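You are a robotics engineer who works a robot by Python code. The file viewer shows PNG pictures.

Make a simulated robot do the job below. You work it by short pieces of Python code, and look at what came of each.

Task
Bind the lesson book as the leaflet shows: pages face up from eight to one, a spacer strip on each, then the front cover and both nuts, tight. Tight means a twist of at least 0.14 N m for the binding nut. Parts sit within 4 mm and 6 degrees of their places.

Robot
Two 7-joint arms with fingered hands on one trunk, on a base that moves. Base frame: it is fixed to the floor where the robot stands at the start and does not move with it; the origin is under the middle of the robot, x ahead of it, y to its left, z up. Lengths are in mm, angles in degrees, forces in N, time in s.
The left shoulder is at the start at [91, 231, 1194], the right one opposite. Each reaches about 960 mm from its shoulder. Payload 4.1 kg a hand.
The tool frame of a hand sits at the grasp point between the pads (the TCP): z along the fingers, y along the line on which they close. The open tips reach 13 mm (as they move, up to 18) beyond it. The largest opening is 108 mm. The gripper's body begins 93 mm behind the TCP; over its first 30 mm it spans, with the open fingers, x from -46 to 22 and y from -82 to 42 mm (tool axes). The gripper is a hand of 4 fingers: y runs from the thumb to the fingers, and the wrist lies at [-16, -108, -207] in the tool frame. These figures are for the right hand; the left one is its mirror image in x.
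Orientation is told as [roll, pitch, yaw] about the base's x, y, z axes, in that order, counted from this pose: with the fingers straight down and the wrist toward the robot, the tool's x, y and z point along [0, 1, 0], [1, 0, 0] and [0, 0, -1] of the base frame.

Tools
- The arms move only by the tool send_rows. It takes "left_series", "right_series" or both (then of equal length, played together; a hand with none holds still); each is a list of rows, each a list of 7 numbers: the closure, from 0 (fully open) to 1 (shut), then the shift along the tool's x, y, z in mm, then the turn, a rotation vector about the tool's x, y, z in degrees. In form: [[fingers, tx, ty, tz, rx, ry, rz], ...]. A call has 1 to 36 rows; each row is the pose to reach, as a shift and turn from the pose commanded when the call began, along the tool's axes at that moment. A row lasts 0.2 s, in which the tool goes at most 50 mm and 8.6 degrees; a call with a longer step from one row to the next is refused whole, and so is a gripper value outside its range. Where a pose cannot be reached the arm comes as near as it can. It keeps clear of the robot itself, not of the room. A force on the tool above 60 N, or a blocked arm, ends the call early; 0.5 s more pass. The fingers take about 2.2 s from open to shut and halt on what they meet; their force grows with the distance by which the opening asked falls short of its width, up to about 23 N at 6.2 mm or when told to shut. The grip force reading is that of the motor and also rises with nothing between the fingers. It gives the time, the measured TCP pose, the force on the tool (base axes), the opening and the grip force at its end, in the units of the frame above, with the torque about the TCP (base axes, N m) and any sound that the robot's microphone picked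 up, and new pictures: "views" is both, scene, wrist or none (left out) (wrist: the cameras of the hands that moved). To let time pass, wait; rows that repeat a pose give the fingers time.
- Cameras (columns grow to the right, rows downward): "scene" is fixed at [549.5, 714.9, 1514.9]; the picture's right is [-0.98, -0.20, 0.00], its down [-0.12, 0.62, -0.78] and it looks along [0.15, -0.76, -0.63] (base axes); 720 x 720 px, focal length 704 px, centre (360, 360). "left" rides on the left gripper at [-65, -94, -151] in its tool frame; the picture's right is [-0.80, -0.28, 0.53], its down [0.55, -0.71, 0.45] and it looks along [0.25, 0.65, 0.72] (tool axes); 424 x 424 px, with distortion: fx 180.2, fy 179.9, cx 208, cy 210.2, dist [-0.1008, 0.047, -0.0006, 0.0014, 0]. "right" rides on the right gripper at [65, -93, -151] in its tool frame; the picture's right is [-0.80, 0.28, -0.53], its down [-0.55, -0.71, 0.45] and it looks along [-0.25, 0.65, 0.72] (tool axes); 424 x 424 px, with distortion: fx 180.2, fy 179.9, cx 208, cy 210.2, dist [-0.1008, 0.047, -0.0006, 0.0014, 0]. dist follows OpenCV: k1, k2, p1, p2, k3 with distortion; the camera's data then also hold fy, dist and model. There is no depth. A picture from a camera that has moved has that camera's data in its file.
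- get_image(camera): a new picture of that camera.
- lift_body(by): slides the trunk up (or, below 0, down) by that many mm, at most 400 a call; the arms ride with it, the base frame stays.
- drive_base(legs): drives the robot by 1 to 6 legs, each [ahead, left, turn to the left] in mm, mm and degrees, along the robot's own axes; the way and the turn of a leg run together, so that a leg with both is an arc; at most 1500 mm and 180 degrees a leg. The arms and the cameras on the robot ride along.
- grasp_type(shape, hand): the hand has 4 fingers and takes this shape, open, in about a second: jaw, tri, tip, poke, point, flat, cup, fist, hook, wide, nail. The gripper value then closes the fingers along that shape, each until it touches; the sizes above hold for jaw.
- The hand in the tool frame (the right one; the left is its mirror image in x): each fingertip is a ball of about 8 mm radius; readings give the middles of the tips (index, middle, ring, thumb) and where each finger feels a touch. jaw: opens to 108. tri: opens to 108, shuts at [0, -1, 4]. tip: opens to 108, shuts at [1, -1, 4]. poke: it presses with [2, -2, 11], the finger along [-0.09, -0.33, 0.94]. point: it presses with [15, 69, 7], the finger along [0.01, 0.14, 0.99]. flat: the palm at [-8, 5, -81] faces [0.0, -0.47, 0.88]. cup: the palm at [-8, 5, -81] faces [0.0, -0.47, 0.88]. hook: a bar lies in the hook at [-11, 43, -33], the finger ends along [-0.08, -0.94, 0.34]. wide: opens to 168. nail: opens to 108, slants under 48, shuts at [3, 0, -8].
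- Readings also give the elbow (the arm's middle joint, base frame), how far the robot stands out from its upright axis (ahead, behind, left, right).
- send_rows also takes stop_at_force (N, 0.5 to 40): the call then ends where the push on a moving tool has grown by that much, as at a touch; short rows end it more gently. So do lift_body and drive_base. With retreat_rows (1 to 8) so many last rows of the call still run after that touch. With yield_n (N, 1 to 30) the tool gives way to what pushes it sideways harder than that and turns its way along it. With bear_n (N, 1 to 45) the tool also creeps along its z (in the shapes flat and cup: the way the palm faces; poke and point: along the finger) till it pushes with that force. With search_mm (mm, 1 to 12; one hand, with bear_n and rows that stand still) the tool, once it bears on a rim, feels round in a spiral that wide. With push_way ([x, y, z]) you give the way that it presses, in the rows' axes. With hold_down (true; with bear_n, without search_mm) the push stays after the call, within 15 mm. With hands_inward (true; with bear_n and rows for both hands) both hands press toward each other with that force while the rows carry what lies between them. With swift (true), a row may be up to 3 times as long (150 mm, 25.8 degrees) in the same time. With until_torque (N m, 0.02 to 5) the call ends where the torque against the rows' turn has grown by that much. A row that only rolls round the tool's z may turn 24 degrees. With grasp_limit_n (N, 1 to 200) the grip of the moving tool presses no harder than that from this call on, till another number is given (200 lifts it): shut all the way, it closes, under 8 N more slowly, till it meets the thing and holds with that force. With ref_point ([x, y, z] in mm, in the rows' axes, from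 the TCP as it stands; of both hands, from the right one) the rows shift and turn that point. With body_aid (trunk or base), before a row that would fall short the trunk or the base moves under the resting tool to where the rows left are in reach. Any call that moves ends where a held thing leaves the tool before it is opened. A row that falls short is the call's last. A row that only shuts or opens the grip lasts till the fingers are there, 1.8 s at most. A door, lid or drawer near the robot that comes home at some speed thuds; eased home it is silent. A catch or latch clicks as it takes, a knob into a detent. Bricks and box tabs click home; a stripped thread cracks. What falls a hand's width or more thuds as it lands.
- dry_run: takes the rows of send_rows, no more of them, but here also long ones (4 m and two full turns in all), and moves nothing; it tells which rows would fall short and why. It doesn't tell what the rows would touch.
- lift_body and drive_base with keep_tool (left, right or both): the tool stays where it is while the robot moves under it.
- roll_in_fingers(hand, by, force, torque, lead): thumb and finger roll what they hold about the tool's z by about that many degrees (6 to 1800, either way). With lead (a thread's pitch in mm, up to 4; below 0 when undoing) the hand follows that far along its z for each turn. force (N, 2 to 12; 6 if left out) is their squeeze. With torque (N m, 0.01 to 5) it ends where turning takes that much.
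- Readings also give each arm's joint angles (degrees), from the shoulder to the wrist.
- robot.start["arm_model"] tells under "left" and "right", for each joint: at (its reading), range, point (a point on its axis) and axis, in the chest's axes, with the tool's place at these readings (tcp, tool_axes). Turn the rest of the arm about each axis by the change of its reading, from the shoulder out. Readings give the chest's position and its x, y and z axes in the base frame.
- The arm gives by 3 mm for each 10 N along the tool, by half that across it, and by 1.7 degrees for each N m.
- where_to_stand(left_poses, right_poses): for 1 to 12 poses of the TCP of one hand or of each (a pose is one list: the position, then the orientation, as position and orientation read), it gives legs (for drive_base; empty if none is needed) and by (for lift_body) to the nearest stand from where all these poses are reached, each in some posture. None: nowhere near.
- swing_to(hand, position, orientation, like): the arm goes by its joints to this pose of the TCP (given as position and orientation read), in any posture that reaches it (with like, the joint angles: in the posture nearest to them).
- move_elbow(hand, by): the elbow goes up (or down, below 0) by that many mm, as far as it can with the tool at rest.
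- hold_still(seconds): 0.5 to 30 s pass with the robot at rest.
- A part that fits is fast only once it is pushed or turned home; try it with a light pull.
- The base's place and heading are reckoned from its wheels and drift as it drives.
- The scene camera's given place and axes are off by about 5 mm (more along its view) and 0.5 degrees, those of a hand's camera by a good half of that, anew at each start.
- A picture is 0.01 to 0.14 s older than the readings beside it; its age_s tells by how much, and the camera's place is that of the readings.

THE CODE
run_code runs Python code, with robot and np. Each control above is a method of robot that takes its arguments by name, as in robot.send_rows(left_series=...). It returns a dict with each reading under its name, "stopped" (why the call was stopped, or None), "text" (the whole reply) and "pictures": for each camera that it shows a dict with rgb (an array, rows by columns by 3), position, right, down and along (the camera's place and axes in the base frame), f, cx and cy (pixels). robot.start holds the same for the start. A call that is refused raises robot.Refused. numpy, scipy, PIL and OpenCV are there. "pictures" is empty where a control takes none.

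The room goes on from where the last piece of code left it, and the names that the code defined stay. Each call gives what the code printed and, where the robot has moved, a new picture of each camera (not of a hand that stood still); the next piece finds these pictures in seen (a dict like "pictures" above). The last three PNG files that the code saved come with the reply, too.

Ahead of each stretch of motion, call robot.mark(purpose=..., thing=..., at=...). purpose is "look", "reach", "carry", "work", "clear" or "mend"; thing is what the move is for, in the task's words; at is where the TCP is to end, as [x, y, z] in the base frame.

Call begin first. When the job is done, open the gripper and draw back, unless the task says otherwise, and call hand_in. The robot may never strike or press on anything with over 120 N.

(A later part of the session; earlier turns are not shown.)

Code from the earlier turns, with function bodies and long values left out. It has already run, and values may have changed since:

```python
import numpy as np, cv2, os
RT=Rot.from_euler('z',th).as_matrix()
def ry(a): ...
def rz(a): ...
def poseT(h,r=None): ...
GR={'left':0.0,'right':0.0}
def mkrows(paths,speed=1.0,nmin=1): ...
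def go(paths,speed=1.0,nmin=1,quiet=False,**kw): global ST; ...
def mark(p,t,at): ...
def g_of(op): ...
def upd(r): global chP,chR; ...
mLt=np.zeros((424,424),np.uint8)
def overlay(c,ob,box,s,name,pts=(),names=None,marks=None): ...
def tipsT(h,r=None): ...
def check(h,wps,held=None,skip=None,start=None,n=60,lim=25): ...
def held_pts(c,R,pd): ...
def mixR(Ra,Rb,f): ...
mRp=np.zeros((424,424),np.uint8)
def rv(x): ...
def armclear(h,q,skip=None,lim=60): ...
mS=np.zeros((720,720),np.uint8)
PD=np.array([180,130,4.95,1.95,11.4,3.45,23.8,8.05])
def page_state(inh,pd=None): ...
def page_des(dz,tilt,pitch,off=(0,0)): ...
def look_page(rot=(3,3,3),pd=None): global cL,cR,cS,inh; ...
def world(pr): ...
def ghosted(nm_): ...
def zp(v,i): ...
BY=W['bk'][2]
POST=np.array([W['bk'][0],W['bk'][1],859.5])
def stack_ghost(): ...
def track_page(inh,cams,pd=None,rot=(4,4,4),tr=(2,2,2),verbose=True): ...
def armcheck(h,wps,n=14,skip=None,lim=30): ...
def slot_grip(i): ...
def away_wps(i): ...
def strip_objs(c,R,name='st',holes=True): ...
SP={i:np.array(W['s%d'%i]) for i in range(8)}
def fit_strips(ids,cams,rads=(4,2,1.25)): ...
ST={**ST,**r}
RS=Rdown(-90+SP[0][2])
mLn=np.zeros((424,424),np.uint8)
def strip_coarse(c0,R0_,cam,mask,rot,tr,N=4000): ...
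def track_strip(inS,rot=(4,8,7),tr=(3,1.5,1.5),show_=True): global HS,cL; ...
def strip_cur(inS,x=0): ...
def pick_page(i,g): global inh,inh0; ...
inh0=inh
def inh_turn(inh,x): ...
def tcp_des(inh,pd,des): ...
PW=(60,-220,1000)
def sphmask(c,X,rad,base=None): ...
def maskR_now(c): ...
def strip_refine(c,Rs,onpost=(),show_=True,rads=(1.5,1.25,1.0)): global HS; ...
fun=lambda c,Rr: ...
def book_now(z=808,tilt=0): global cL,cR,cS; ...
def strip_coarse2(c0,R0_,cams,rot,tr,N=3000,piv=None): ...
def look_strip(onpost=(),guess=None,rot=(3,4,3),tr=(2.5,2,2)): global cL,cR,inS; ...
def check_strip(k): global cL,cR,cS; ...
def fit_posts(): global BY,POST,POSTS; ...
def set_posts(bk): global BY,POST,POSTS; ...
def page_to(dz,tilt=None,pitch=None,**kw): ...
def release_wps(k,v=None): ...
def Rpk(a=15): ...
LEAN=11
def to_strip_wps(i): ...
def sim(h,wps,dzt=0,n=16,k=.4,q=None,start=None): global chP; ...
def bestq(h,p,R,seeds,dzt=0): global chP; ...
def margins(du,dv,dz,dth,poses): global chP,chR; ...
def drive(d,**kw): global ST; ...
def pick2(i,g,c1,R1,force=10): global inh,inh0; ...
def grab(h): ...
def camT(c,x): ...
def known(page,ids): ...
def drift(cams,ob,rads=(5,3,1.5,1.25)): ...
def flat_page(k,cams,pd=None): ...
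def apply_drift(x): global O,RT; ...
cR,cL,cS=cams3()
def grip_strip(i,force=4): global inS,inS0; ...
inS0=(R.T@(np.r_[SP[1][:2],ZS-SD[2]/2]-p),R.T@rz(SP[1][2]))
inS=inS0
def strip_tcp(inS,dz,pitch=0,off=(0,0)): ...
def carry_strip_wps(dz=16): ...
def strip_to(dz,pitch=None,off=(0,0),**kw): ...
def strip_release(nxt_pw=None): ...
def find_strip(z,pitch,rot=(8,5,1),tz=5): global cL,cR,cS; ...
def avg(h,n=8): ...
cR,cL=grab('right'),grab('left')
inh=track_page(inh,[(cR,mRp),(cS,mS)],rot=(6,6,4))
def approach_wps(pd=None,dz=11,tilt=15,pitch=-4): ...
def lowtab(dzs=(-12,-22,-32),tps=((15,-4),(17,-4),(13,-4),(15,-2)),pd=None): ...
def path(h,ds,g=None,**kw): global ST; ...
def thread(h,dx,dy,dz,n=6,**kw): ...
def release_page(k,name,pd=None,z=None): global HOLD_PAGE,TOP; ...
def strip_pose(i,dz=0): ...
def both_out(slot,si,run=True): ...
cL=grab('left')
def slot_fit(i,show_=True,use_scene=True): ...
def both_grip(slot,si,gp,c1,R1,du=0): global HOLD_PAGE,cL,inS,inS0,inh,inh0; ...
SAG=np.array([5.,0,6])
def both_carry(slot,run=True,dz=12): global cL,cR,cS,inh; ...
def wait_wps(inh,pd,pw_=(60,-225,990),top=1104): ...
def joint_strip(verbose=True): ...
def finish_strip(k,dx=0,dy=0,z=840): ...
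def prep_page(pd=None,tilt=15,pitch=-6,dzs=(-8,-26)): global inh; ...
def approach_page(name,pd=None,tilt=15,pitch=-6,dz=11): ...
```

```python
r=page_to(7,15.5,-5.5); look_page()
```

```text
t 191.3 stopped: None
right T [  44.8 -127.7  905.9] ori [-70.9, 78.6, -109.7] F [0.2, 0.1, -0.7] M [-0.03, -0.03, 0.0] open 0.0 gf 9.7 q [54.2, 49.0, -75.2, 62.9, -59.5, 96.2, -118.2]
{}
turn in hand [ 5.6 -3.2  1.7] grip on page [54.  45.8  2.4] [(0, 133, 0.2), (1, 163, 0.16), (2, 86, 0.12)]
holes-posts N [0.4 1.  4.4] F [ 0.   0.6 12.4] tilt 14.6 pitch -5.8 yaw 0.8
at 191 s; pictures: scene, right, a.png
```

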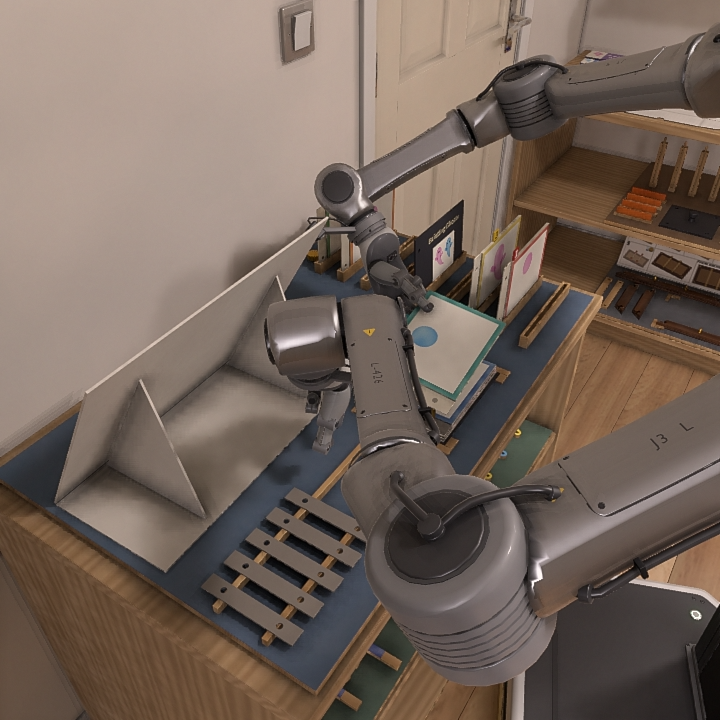

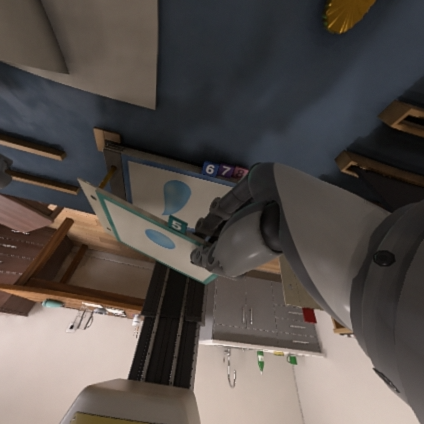

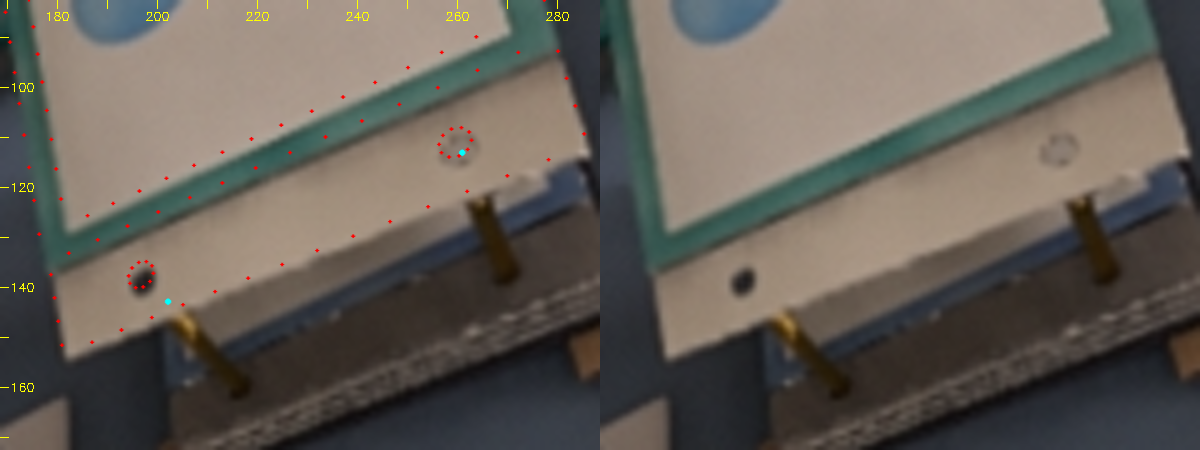

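```python
r=thread('right',-.1,-.7,-18); look_page(rot=(5,5,3))
```

```text
t 193.2 stopped: None
right T [  46.1 -129.1  888.9] ori [-70.9, 78.7, -109.7] F [-1.1, -0.6, -0.5] M [-0.02, -0.03, -0.02] open 0.0 gf 10.4 q [53.3, 47.6, -75.7, 60.6, -60.1, 95.7, -119.8]
turn in hand [ 5.9 -2.6  1.6] grip on page [55.2 47.7  2.4] [(0, 127, 0.19), (1, 175, 0.14), (2, 83, 0.15)]
holes-posts N [  0.2   1.2 -12.1] F [-0.3  0.7 -3.6] tilt 13.9 pitch -6.1 yaw 0.7
at 193 s; pictures: scene, right, a.png
```

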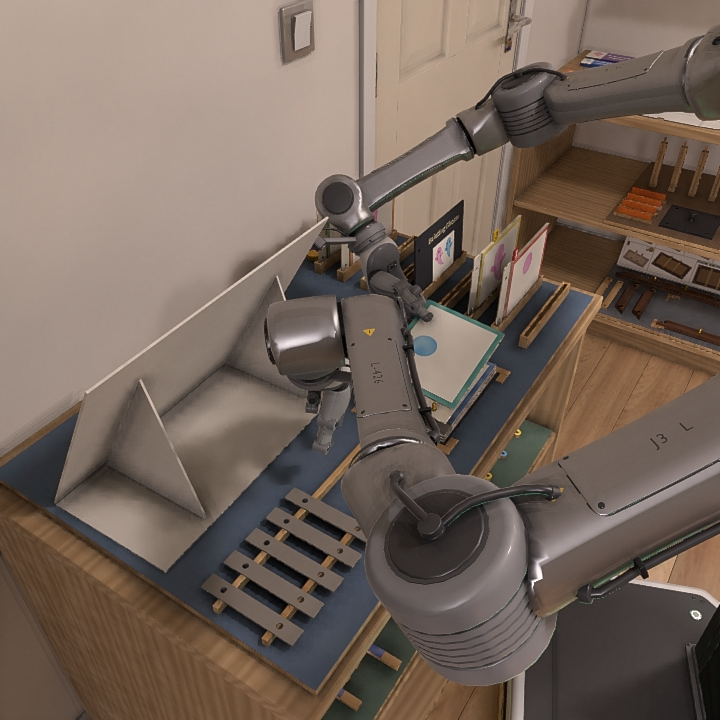

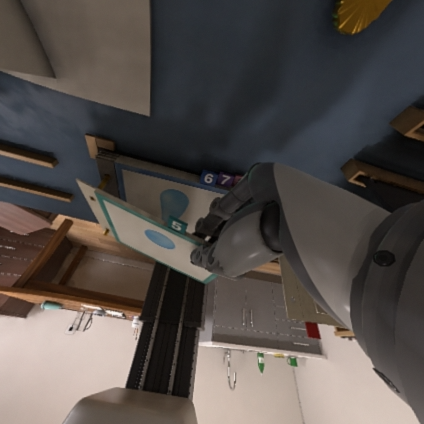

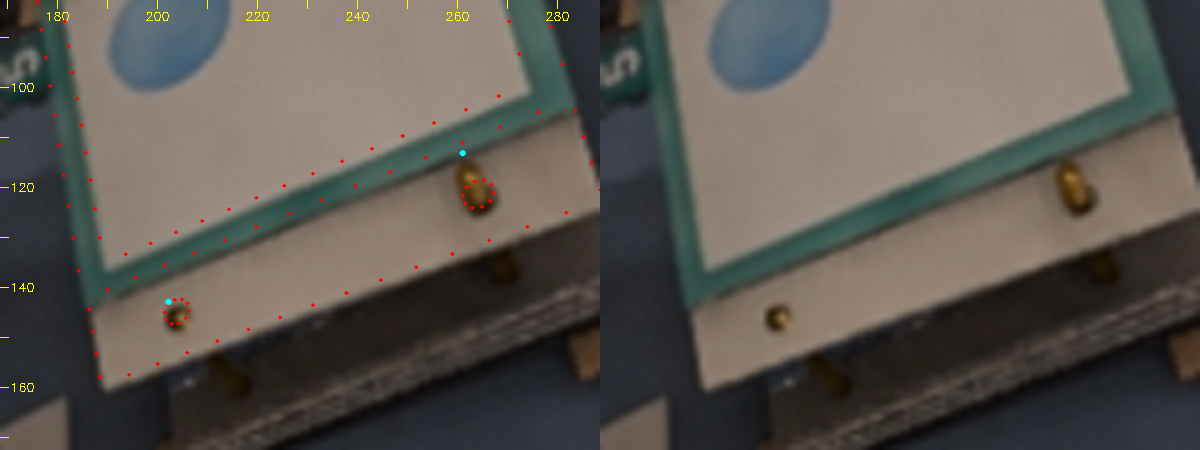

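```python
def lower_page(k,dx=0,dy=0,pd=None,gap=9):
    H=page_state(inh,pd); dz=(805.7+5*k+gap)-H[0,2]
    r=thread('right',dx,dy,dz,n=max(2,int(abs(dz)/4)),stop_at_force=5); upd(r); print(armclear('right',r['right_joint angles'],lim=30)); look_page(rot=(5,6,3),pd=pd)
    H=page_state(inh,pd); return H
H=lower_page(3,0,-.8)
if H[1,2]<843 and abs(H[0,2]-830)<3: r=release_page(3,'page 5',z=855)
```

```text
holes-posts N [  0.2   1.2 -12.1] F [-0.3  0.7 -3.6] tilt 13.9 pitch -6.1 yaw 0.7
t 194.7 stopped: None
right T [  45.3 -128.7  870.2] ori [-70.9, 78.6, -109.7] F [0.3, -0.9, -0.3] M [-0.05, -0.01, 0.0] open 0.0 gf 10.2 q [52.5, 46.1, -76.1, 58.1, -60.8, 95.2, -121.6]
{'pg7': (15, 6)}
turn in hand [ 6.2 -2.2  1.5] grip on page [54.2 46.8  1.4] [(0, 126, 0.2), (1, 178, 0.12), (2, 81, 0.13)]
holes-posts N [  0.4   1.1 -29.2] F [ -0.1   0.5 -20.2] tilt 13.6 pitch -6.4 yaw 0.6
holes-posts N [  0.4   1.1 -29.2] F [ -0.1   0.5 -20.2] tilt 13.6 pitch -6.4 yaw 0.6
clear: {('hand', 'table'): (21.7, np.float64(0.78), 4), ('hand', 'board'): (16.9, np.float64(0.85), 16), ('hand', 'stack'): (12.2, np.float64(0.69), 2)}
arm: {'pg7': (10, 0.0, 6)} end q [  58.   49.  -78.   60.  -73.   86. -119.]
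t 197.4 stopped: None
right T [ 101.3 -141.1  852.1] ori [-22.7, 64.3, -63.2] F [0.6, 0.5, 0.0] M [-0.01, 0.03, 0.02] open 17.3 gf 0.0 q [57.8, 49.4, -78.6, 61.2, -72.0, 85.0, -117.7]
holes [-41.3  -0.6 822. ] [ 38.7   1.6 821.9] tilt -0.1 pitch 0.1 corners z [np.float64(821.1), np.float64(820.8), np.float64(820.9), np.float64(820.6)] [(0, 183, 0.19), (1, 77, 0.13)]
at 197 s; pictures: scene, right, a.png
```

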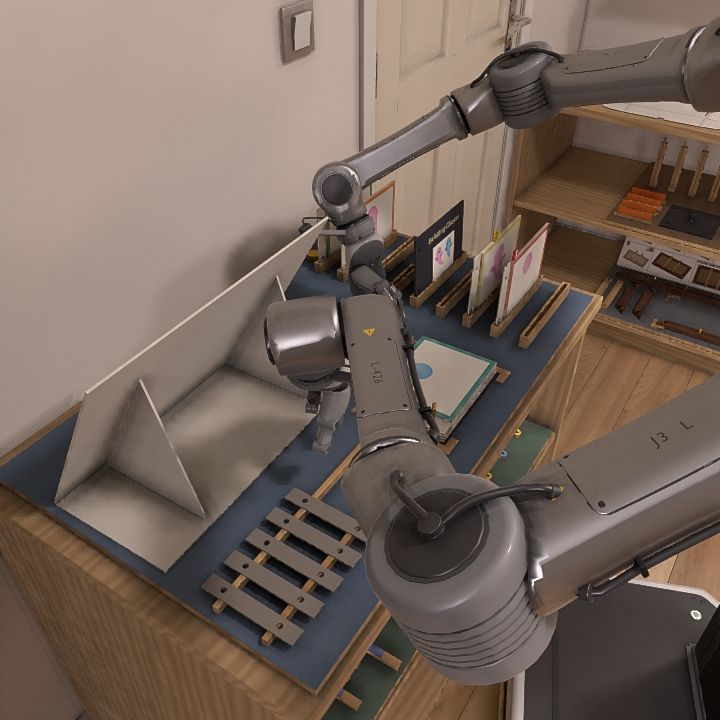

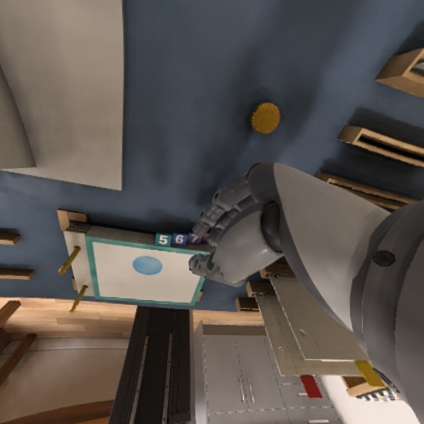

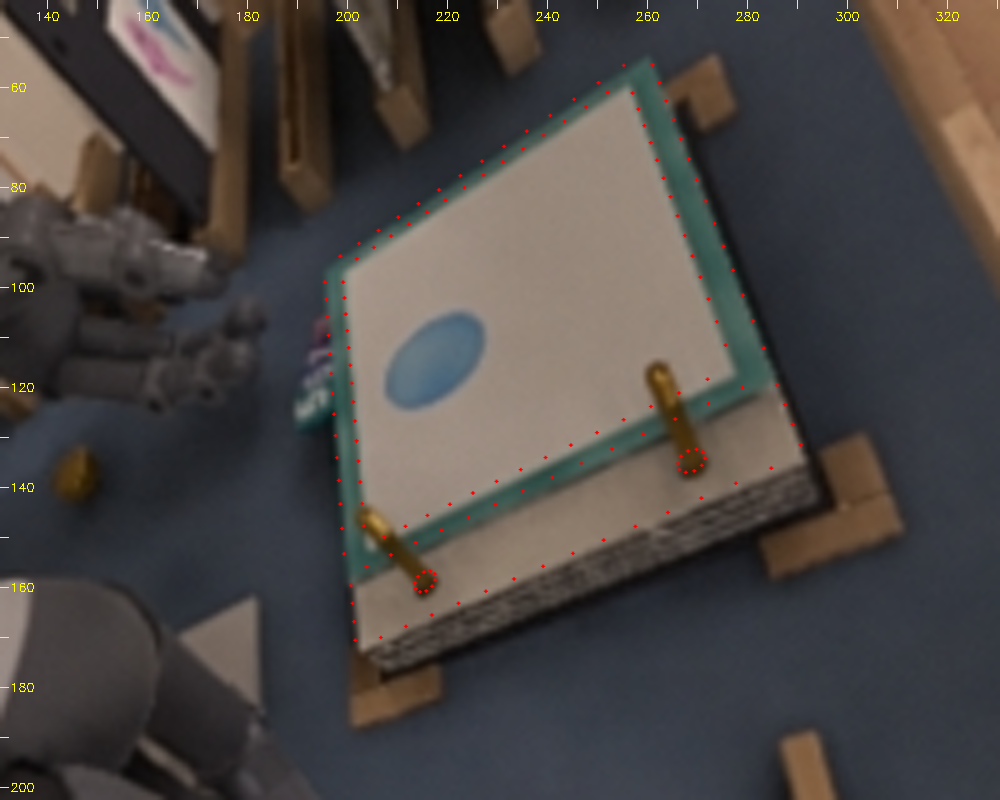

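```python
bk=fit_posts(); set_posts((np.r_[POST[:2],BY]+bk)/2)
def strip_pose(i,dz=0):
    R=rz(SP[i][2])@ry(LEAN)@RS; return np.array([SP[i][0]-3.7,SP[i][1]-3.3,813.3+dz]),R
def to_strip_wps(i):
    p,R=poseT('left'); t,Rt=strip_pose(i); g=g_of(25)
    return [((p+t)/2*[1,1,0]+[0,0,max(p[2]-6,850)],mixR(R,Rt,.6),g),(t+[0,0,17],Rt,g)]
both_out(8,3,run=False)
g=slot_grip(8); _,Rh=tcp_des(inh_turn(inh0,SAG),PD,page_des(10,14,-6)); pw_=np.array(PW,float)
w2=away_wps(8)+[(g,Rpk(),1.),(g+[0,0,50],Rpk(),1.),(np.array([g[0]+(pw_[0]-g[0])*.03,-368,1100]),mixR(Rpk(),Rh,.03),1.),(np.array([g[0]+(pw_[0]-g[0])*.55,-280,1086]),mixR(Rpk(),Rh,.52),1.),(pw_,Rh,1.)]
w2=[(a,b,GR['right']) for a,b,c in w2]
rows=mkrows({'right':w2},1.05); print(len(rows['right_series']),robot.dry_run(**rows)['text'][:400]); sim('right',w2,n=14,k=0)
```

```text
posts [-2.25, -0.21, 0.2] [0.2, 0.22, 0.17] was [-2.42, -0.19, 0.32] [(0, 76, 0.25), (1, 51, 0.16)]
{3: array([-13.6, 209.9,   0.2]), 4: array([-13.7, 248.1,   0.2])} [(0, 67, 0.32)]
clear: {('hand', 'table'): (23.8, np.float64(0.0), 4), ('hand', 'board'): (24.0, np.float64(0.0), 16), ('hand', 'pg8'): (-7.5, np.float64(1.0), 1)}
arm: {} end q [  44.   82.  -65.   68.  -78.   28. -163.]
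clear: {('hand', 'table'): (12.1, np.float64(1.0), 1)}
arm: {} end q [ 54.  43. -65.  88. 106. -72. -62.]
every row is in reach
left fingertips at the last pose, as now bent (base frame): [[688.0, 157.0, 837.0], [714.0, 175.0, 879.0], [734.0, 172.0, 884.0], [705.0, 199.0, 839.0]]
right fingertips at the l
29 every row is in reach
right fingertips at the last pose, as now bent (base frame): [[615.0, -241.0, 980.0], [602.0, -256.0, 984.0], [639.0, -305.0, 1020.0], [610.0, -241.0, 1017.0]]
[ 124. -152.  894.] [  61.   53.  -78.   64.  -73.   85. -118.] 0.0 30 {}
[ 144. -179.  962.] [  65.   65.  -75.   79.  -79.   81. -115.] 0.0 34 {}
[ 194. -241. 1004.] [  66.   75.  -72.   84.  -85.   73. -122.] 0.0 42 {}
[ 251. -309. 1015.] [  61.   83.  -70.   84.  -88.   60. -133.] 0.0 39 {}
[ 312. -379. 1007.] [  55.   85.  -67.   75.  -83.   47. -149.] 0.0 23 {}
[ 348. -417.  970.] [  45.   84.  -64.   69.  -77.   31. -163.] 0.0 9 {}
[ 348. -407.  958.] [  46.   83.  -65.   69.  -79.   30. -161.] 0.0 11 {}
[ 346. -393. 1049.] [  54.   88.  -64.   73.  -81.   40. -156.] 0.0 16 {}
[ 331. -357. 1100.] [  63.   86.  -65.   73.  -83.   55. -149.] 0.0 23 {}
[ 278. -323. 1096.] [  68.   83.  -67.   74.  -81.   71. -141.] 0.0 31 {}
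[ 209. -290. 1089.] [  69.   81.  -69.   77.  -76.   83. -132.] 0.0 32 {}
[ 156. -263. 1075.] [  68.   77.  -72.   77.  -68.   92. -126.] 0.0 23 {}
[ 107. -240. 1043.] [  64.   72.  -74.   76.  -61.   96. -120.] 0.0 19 {}
[  60. -220. 1000.] [  58.   67.  -77.   75.  -54.   99. -116.] 0.0 16 {}
at 197 s; pictures: scene
```

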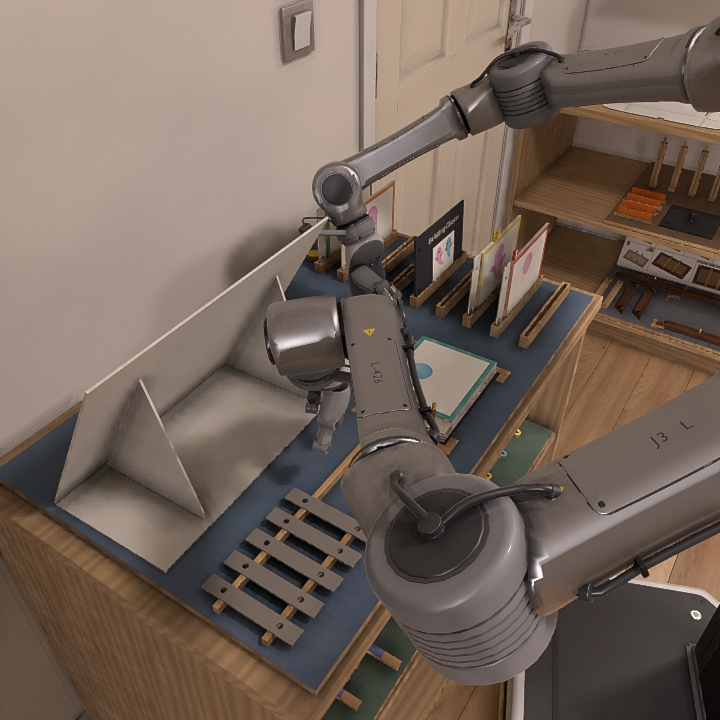

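```python
set_posts([-2.35,-.25,.85])
r=both_out(8,3)
c1,R1,gp=slot_fit(8)
cL=grab('left'); ob=fit_strips([3,4],[(cL,mLn)]); overlay(cL,ob,(140,190,310,330),5,'a.png',pts=tipsT('left')[[0,3]]);
```

```text
{3: array([-13.6, 209.9,   0.2]), 4: array([-13.7, 248.1,   0.2])} [(0, 67, 0.32)]
clear: {('hand', 'table'): (23.8, np.float64(0.0), 4), ('hand', 'board'): (24.0, np.float64(0.0), 16), ('hand', 'pg8'): (-7.5, np.float64(1.0), 1)}
arm: {} end q [  44.   82.  -65.   68.  -78.   28. -163.]
clear: {('hand', 'table'): (12.1, np.float64(1.0), 1)}
arm: {} end q [ 54.  43. -65.  88. 106. -72. -62.]
every row is in reach
left fingertips at the last pose, as now bent (base frame): [[688.0, 157.0, 837.0], [714.0, 175.0, 879.0], [734.0, 172.0, 884.0], [705.0, 199.0, 839.0]]
right fingertips at the l
t 201.1 stopped: None
right T [ 351.7 -409.5  941.8] ori [14.8, 0.2, -21.0] F [-1.1, 1.0, -1.3] M [0.04, -0.01, 0.01] open 25.1 gf 0.1 q [45.0, 81.9, -65.3, 68.2, -78.2, 29.0, -162.2]
left T [-17.1 205.5 830. ] ori [-10.9, 0.1, -110.0] F [0.1, -0.6, 0.1] M [-0.04, -0.01, -0.01] open 24.5 gf 0.1 q [53.8, 43.4, -64.3, 88.6, 105.8, -72.0, -62.2]
centre [ 351.5 -349.3  867. ] grip point [ 348.5 -404.9  916.9] [(0, 103, 0.5)]
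{3: array([-12.8, 209.9,   0.7]), 4: array([-13.1, 248.1,   0.3])} [(0, 48, 0.17)]
at 201 s; pictures: scene, right, left, b.png, a.png
```

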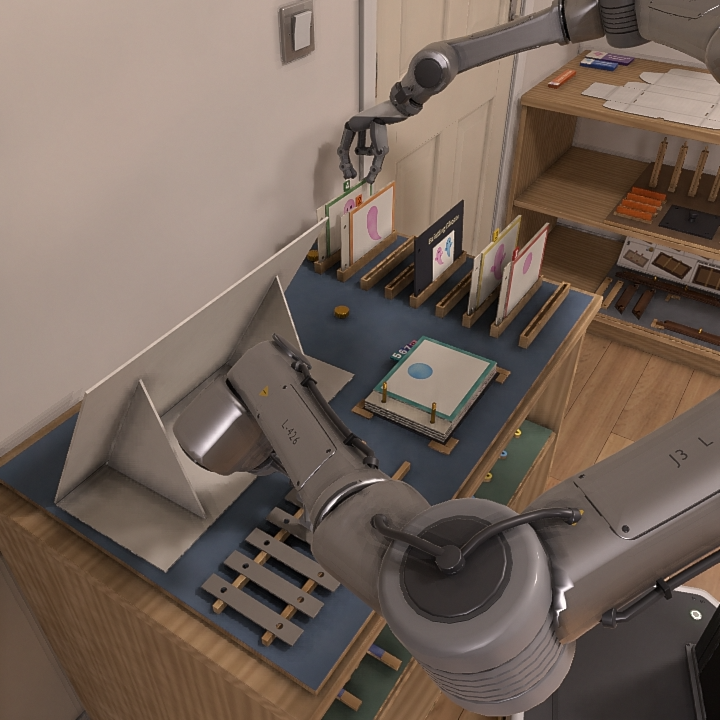

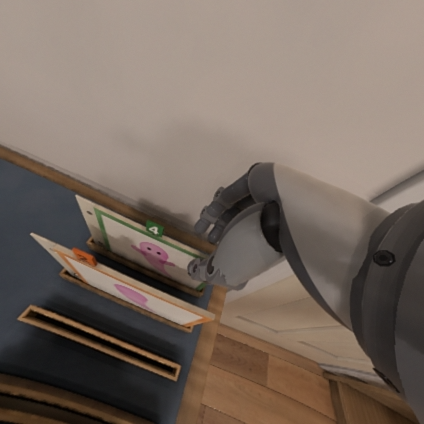

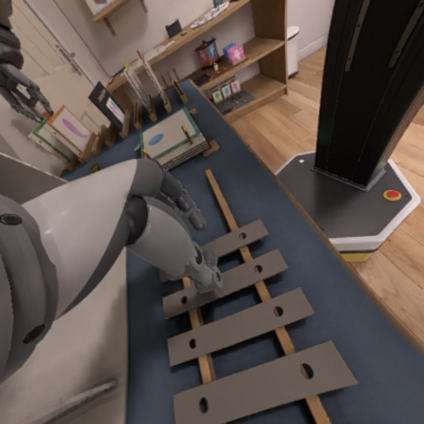

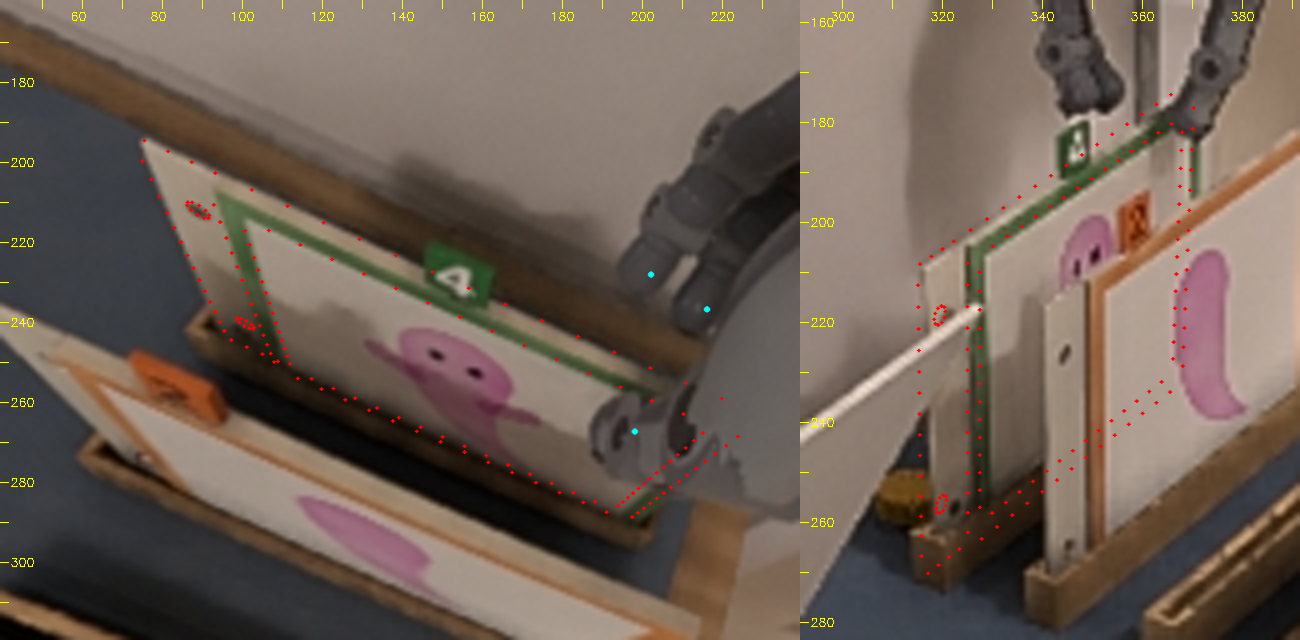

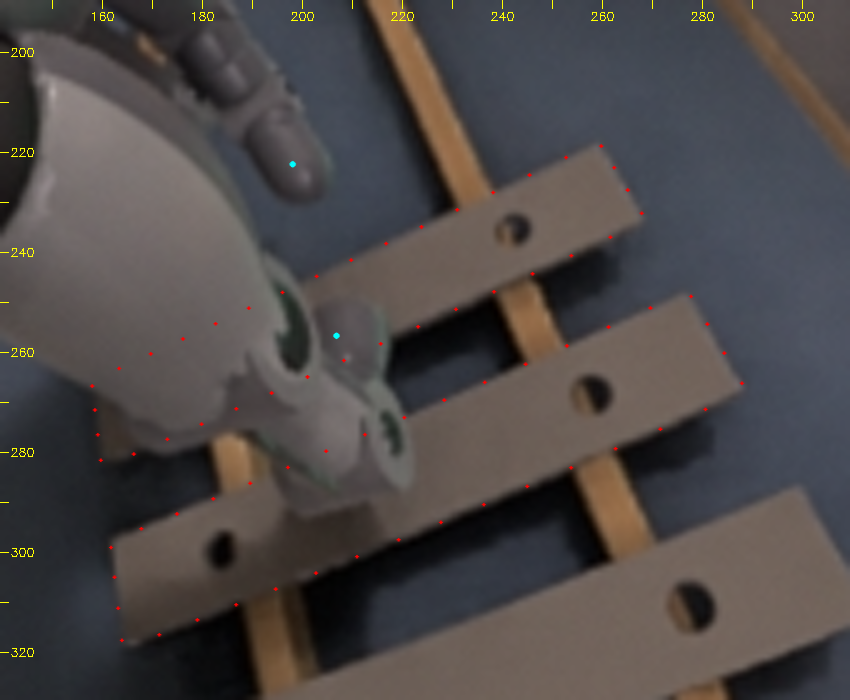

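```python
r=both_grip(8,3,gp+[0,0,.7],c1,R1)
```

```text
t 202.8 stopped: None
right T [ 350.2 -405.5  917.4] ori [15.3, -0.1, -21.5] F [0.1, -0.1, 0.2] M [0.0, -0.01, -0.02] open 25.1 gf 0.0 q [43.5, 80.2, -65.7, 67.5, -79.1, 26.4, -161.3]
left T [-16.1 207.4 813. ] ori [-11.1, 0.3, -109.5] F [0.5, 0.1, 1.8] M [0.05, -0.01, -0.01] open 24.5 gf 0.1 q [52.9, 42.2, -64.6, 86.5, 104.9, -71.4, -63.3]
   left_touch [None, None, None, [2.4, -28.6, -3.1]]
t 204.7 stopped: None
right T [ 350.2 -405.5  917.7] ori [15.3, -0.2, -21.5] F [-0.1, 0.2, 0.0] M [0.04, -0.02, -0.01] open 0.0 gf 9.8 q [43.5, 80.2, -65.8, 67.5, -79.1, 26.4, -161.2]
[[10.5, 1.6, 5.3], [-9.5, 2.3, 3.6], None, [1.7, -2.5, 3.7]]
t 206.4 stopped: None
left T [-16.2 207.4 813.2] ori [-11.1, 0.2, -109.5] F [0.5, 0.8, 1.8] M [-0.03, 0.04, 0.01] open 13.8 gf 3.7 q [52.9, 42.2, -64.5, 86.5, 105.0, -71.5, -63.4]
[[-0.3, 9.7, -1.6], None, None, [0.6, -10.8, -2.0]] [[-1.1, 15.0, -8.0], [9.3, -4.4, -59.8], [26.5, -7.2, -67.4], [-1.1, -15.5, -8.0]]
{3: array([-13.6, 207.8,   1. ])} [(0, 17, 0.11)]
[ 2.2 -0.2 -2.3]
at 206 s; pictures: scene, right, left, a.png
```

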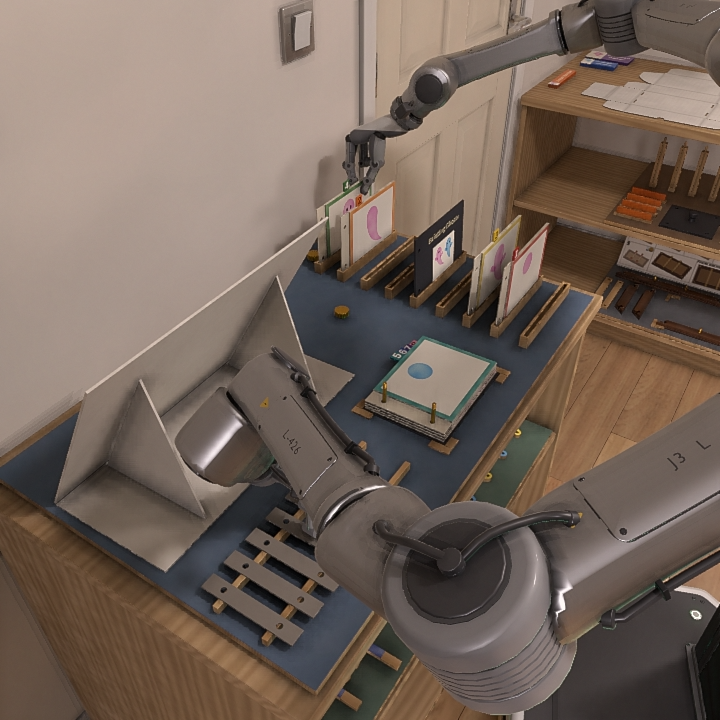

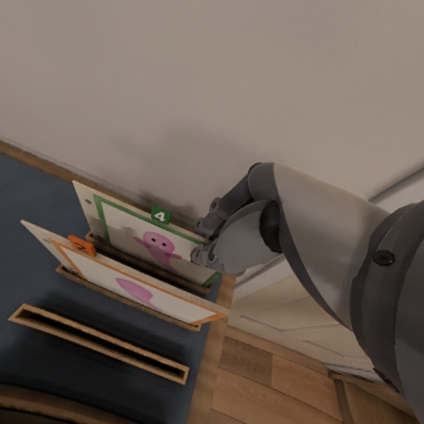

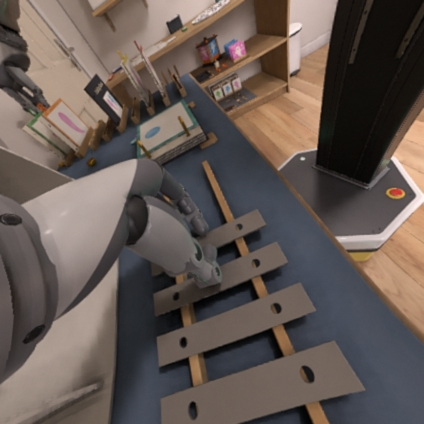

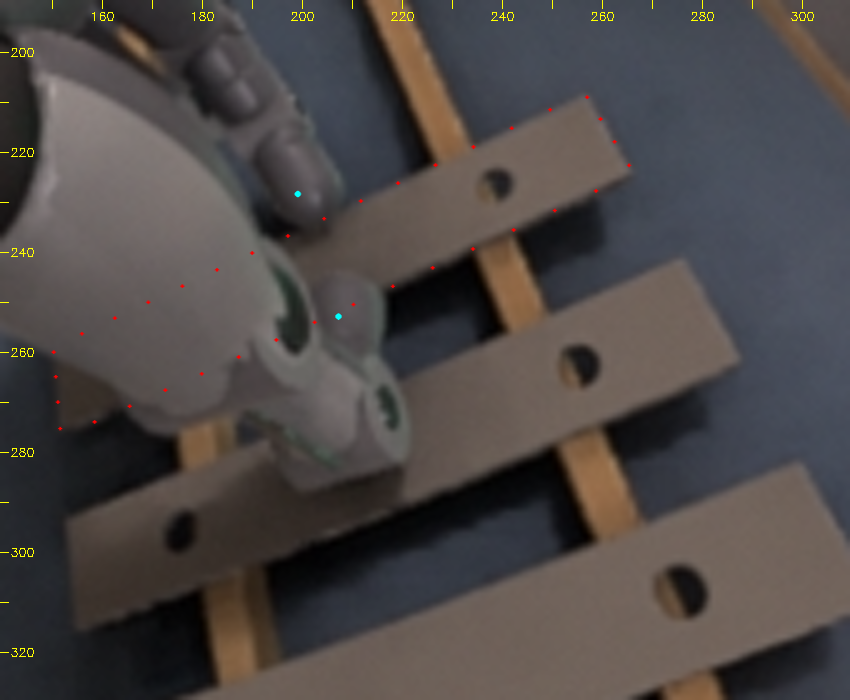

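```python
def carry_strip_wps(dz=11):
    global inS
    inS=(np.array([3.3,.8,-.6]),inS0[1]@rv([0,-4.5,-.8]))
    p,R=poseT('left'); t,Rt=strip_tcp(inS,dz,-3)
    return [(p+[0,0,16],R,1.),(np.array([p[0]+(t[0]-p[0])*.3,p[1]-(p[1]-t[1])*.25,t[2]-8]),mixR(R,Rt,.3),1.),(t+[0,32,6],Rt,1.),(t,Rt,1.)]
SAG=np.array([5.,-1,4])
r=both_carry(8,dz=11)
```

```text
clear: {('hand', 'pg7'): (14.1, np.float64(0.0), 12), ('held', 'table'): (-1.9, np.float64(0.0), 56)}
clear: {('hand', 'pg7'): (14.1, np.float64(0.0), 12), ('held', 'table'): (-41.3, np.float64(0.0), 0), ('held', 'pg7'): (15.8, np.float64(0.34), 0), ('held', 'tab7'): (15.5, np.float64(0.34), 14)}
arm: {} end q [  58.   66.  -77.   74.  -54.  100. -118.]
arm: {} end q [ 60.  28. -70.  97.  96. -65. -35.]
27 every row is in reach
left fingertips at the last pose, as now bent (base frame): [[625.0, -32.0, 878.0], [652.0, -21.0, 925.0], [671.0, -25.0, 929.0], [636.0, -3.0, 878.0]]
right fingertips at the la
t 212.3 stopped: None
right T [  56.2 -221.2 1000.1] ori [-65.0, 76.8, -106.1] F [-0.4, -0.1, -0.1] M [-0.04, 0.0, -0.02] open 0.0 gf 10.1 q [57.1, 66.1, -75.7, 75.3, -54.9, 99.6, -116.7]
left T [ -5.6   0.4 869.2] ori [-12.2, 0.5, -108.7] F [0.7, 0.7, 0.2] M [0.03, -0.05, 0.0] open 12.9 gf 2.8 q [60.4, 28.6, -70.2, 98.2, 95.6, -63.6, -34.1]
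[[2.6, 11.2, 0.2], None, None, [0.3, -10.0, -1.9]] [[8.8, 1.4, 4.3], [-8.9, 1.9, 4.0], None, [0.5, -4.3, 3.7]]
turn in hand [4.8 0.7 1.9] grip on page [54.4 47.1  3.9] [(0, 156, 0.2), (1, 118, 0.18)]
holes-posts N [ 14.8 -88.7 101.2] F [ 14.3 -91.4 110.1] tilt 12.2 pitch -6.3 yaw -1.1
in hand [ 3.6  1.5 -2. ] [ 4.5 -5.9 -0.3] holes-posts N [ 0.9 -1.   7.5] F [ 0.6 -0.4 14.2] pitch -4.8 [(0, 70, 0.16), (1, 68, 0.17)] sd [0.2 0.2 0.4 0.9 0.4 0.4]
at 212 s; pictures: scene, right, left, a.png
```

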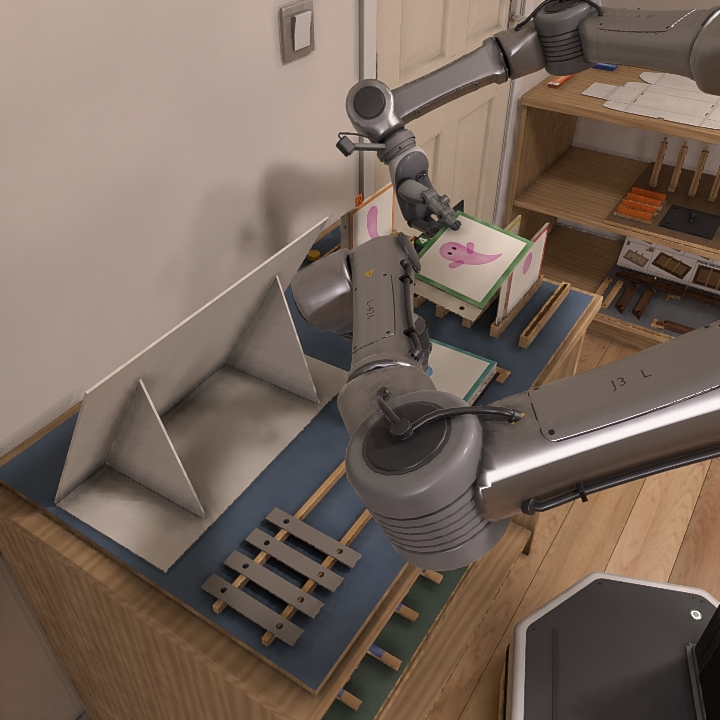

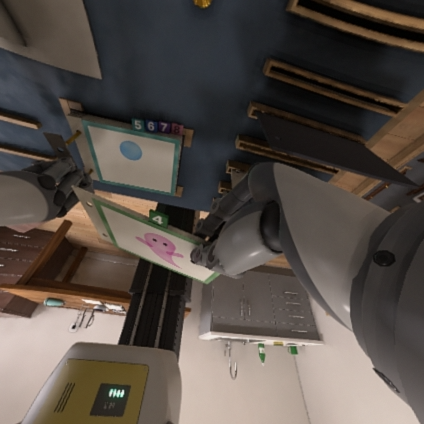

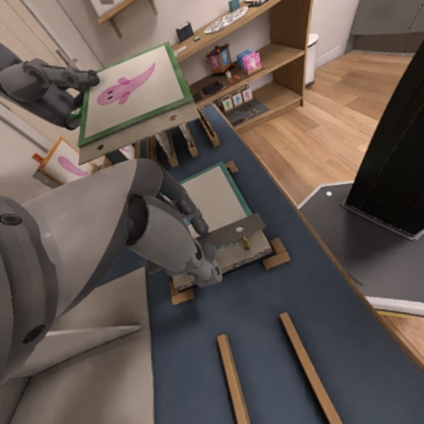

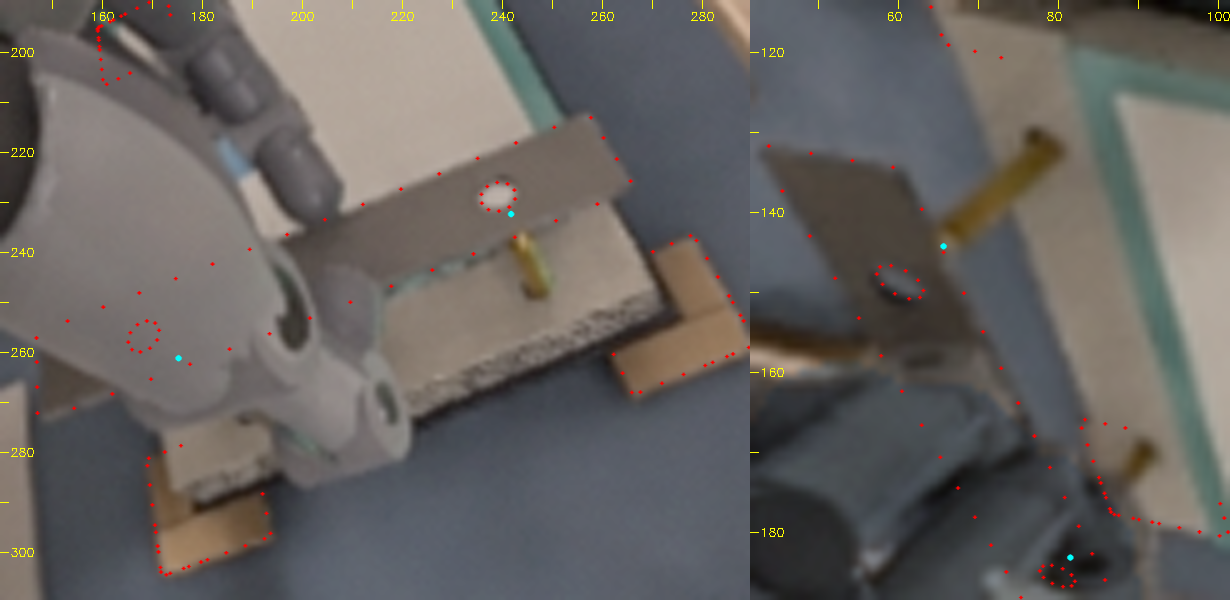

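```python
r=strip_to(4.8,-3.5,n=2)
look_strip(rot=(2,3,2),tr=(1.5,1.5,1.5))
```

```text
t 213.2 stopped: None
left T [ -5.8   0.3 863.1] ori [-13.7, 0.7, -109.4] F [-0.1, -0.1, -0.3] M [0.0, 0.01, 0.03] open 12.9 gf 3.0 q [60.3, 27.7, -70.3, 96.2, 96.9, -64.8, -35.4]
in hand [ 2.5  0.9 -1.3] [ 3.5 -5.4  0.3] holes-posts N [-0.6 -0.4  2.3] F [-0.7  0.   6.2] pitch -2.8 [(0, 71, 0.14), (1, 67, 0.15)] sd [0.2 0.2 0.3 0.9 0.4 0.3]
at 213 s; pictures: scene, left, a.png
```

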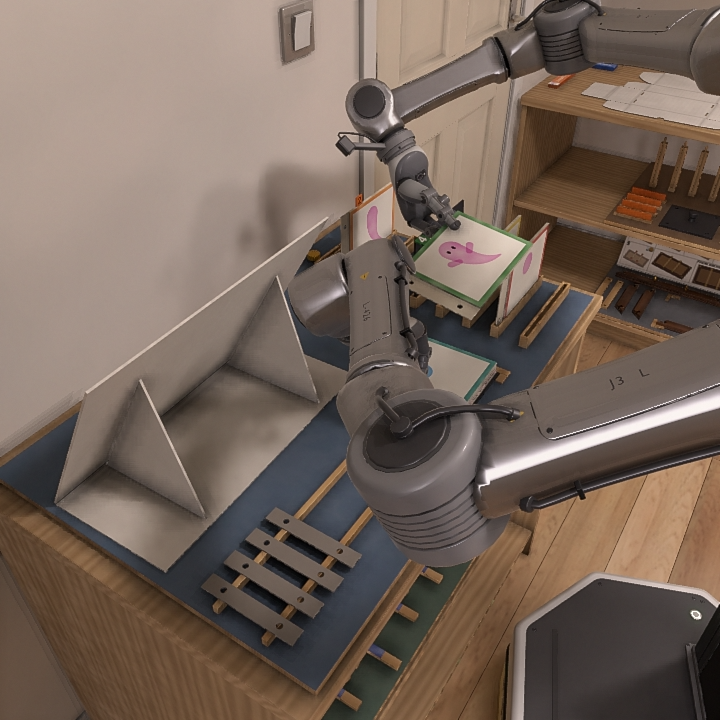

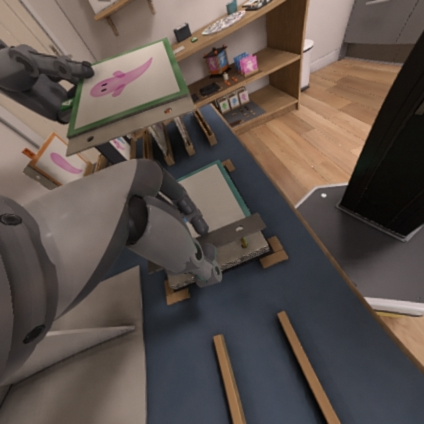

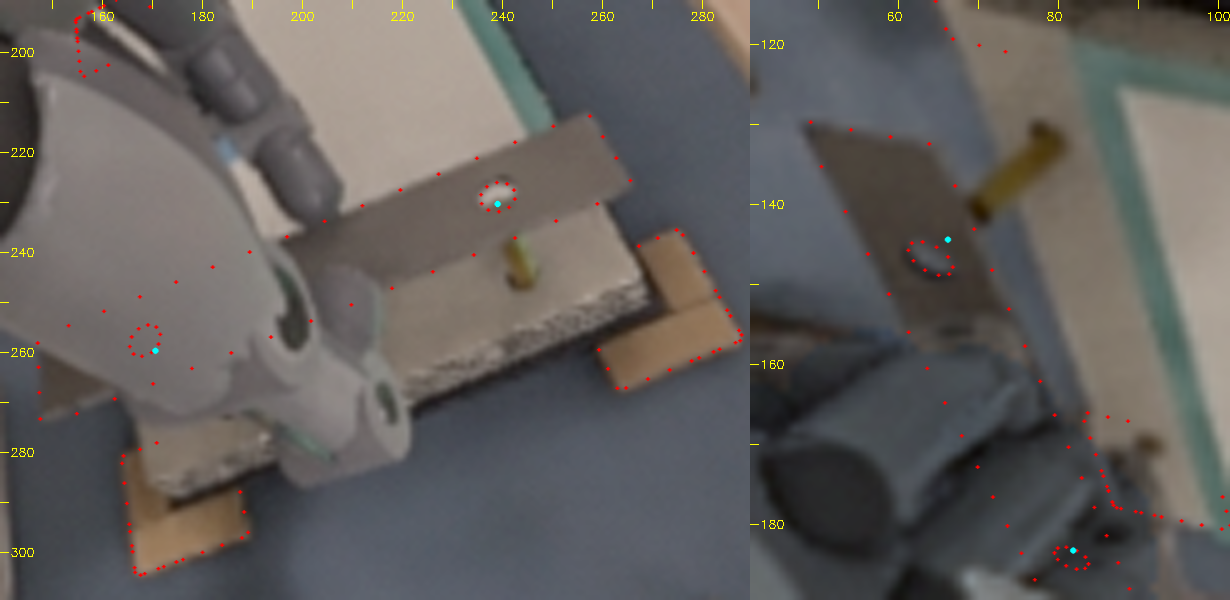

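```python
r=thread('left',.7,.3,-13,n=4)
look_strip(rot=(3,6,2),tr=(1.5,1.5,2))
```

```text
t 214.7 stopped: None
left T [ -6.1   0.6 850.7] ori [-13.7, 0.7, -109.4] F [1.7, -1.2, 1.0] M [-0.02, -0.03, 0.03] open 12.9 gf 2.8 q [59.4, 27.1, -70.8, 94.8, 96.4, -64.3, -36.6]
in hand [ 3.1  1.  -0.4] [  1.6 -11.6   0.6] holes-posts N [ -0.   -0.4 -15.4] F [-1.   0.4 -2.9] pitch -9.0 [(0, 67, 0.13), (1, 66, 0.17)] sd [0.2 0.2 0.3 1.  0.4 0.3]
at 215 s; pictures: scene, left, a.png
```

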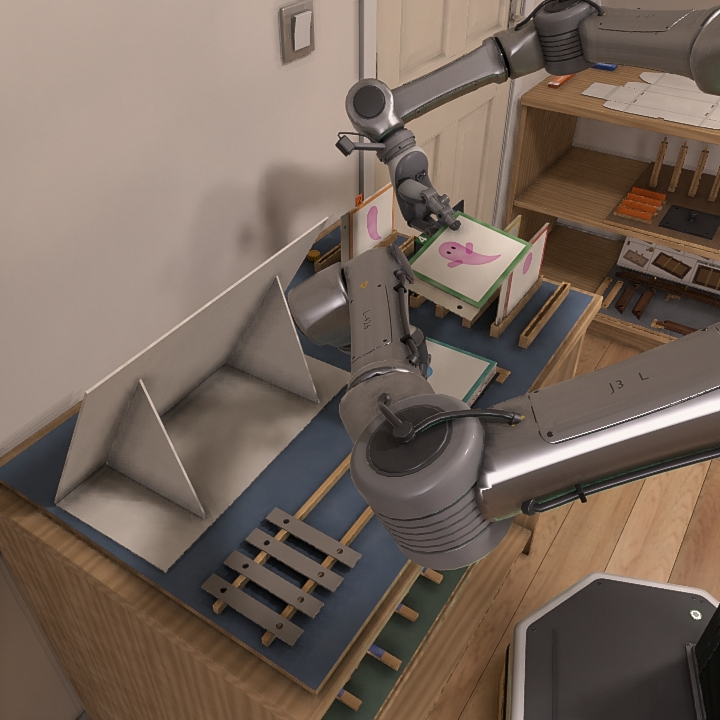

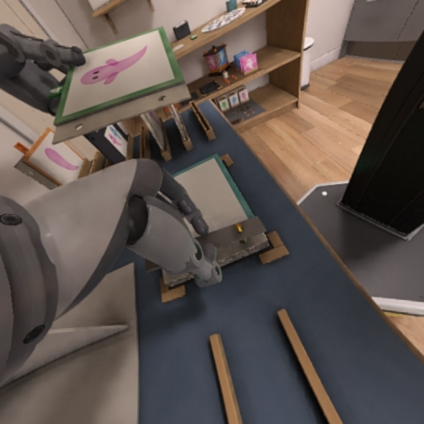

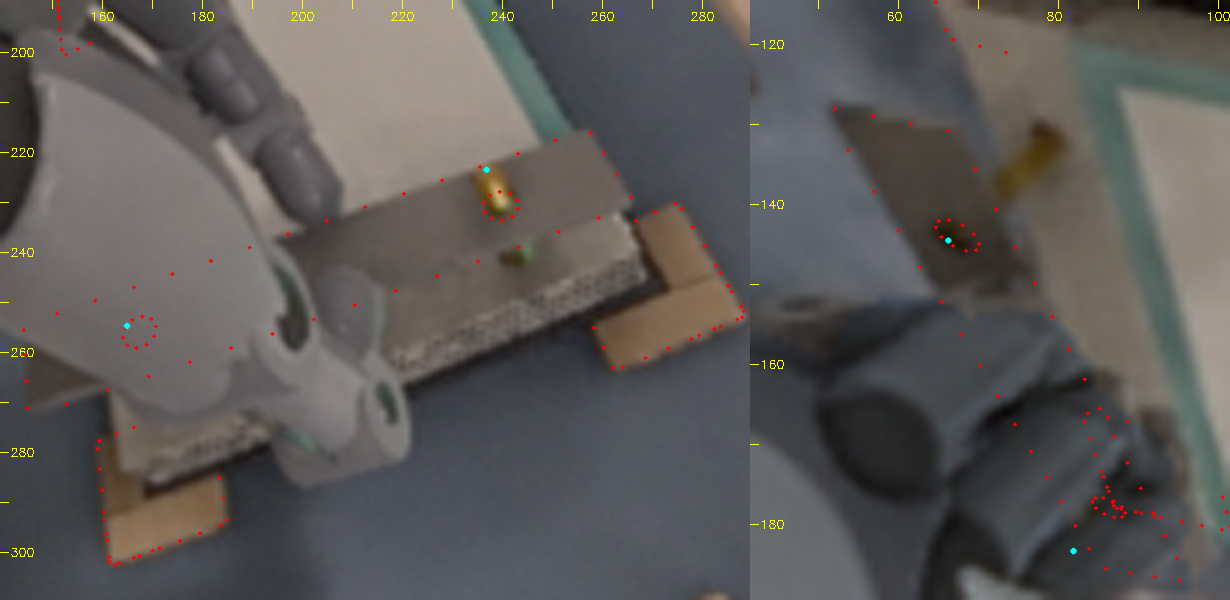

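```python
def Ft(h): return RT.T@np.array(ST[h+'_contact_force'])
r=path('left',[(1.2,-.2,0),(1.2,-.2,-1.5),(1.2,-.2,-3)]); print(Ft('left'))
look_strip(rot=(3,6,2),tr=(1.5,1.5,2))
```

```text
t 215.8 stopped: None
left T [ -4.8   0.5 847.2] ori [-13.7, 0.7, -109.4] F [0.3, 0.4, 0.3] M [0.06, 0.01, 0.0] open 12.9 gf 3.4 q [59.3, 26.8, -70.9, 94.3, 96.3, -64.3, -37.0]
[0.1 0.5 0.3]
in hand [ 3.   0.1 -0.9] [ 3.8 -8.7 -0.4] holes-posts N [  0.9   1.  -16.3] F [ 0.4  0.4 -7.9] pitch -6.0 [(0, 61, 0.14), (1, 64, 0.13)] sd [0.2 0.2 0.3 1.  0.4 0.3]
at 216 s; pictures: scene, left, a.png
```

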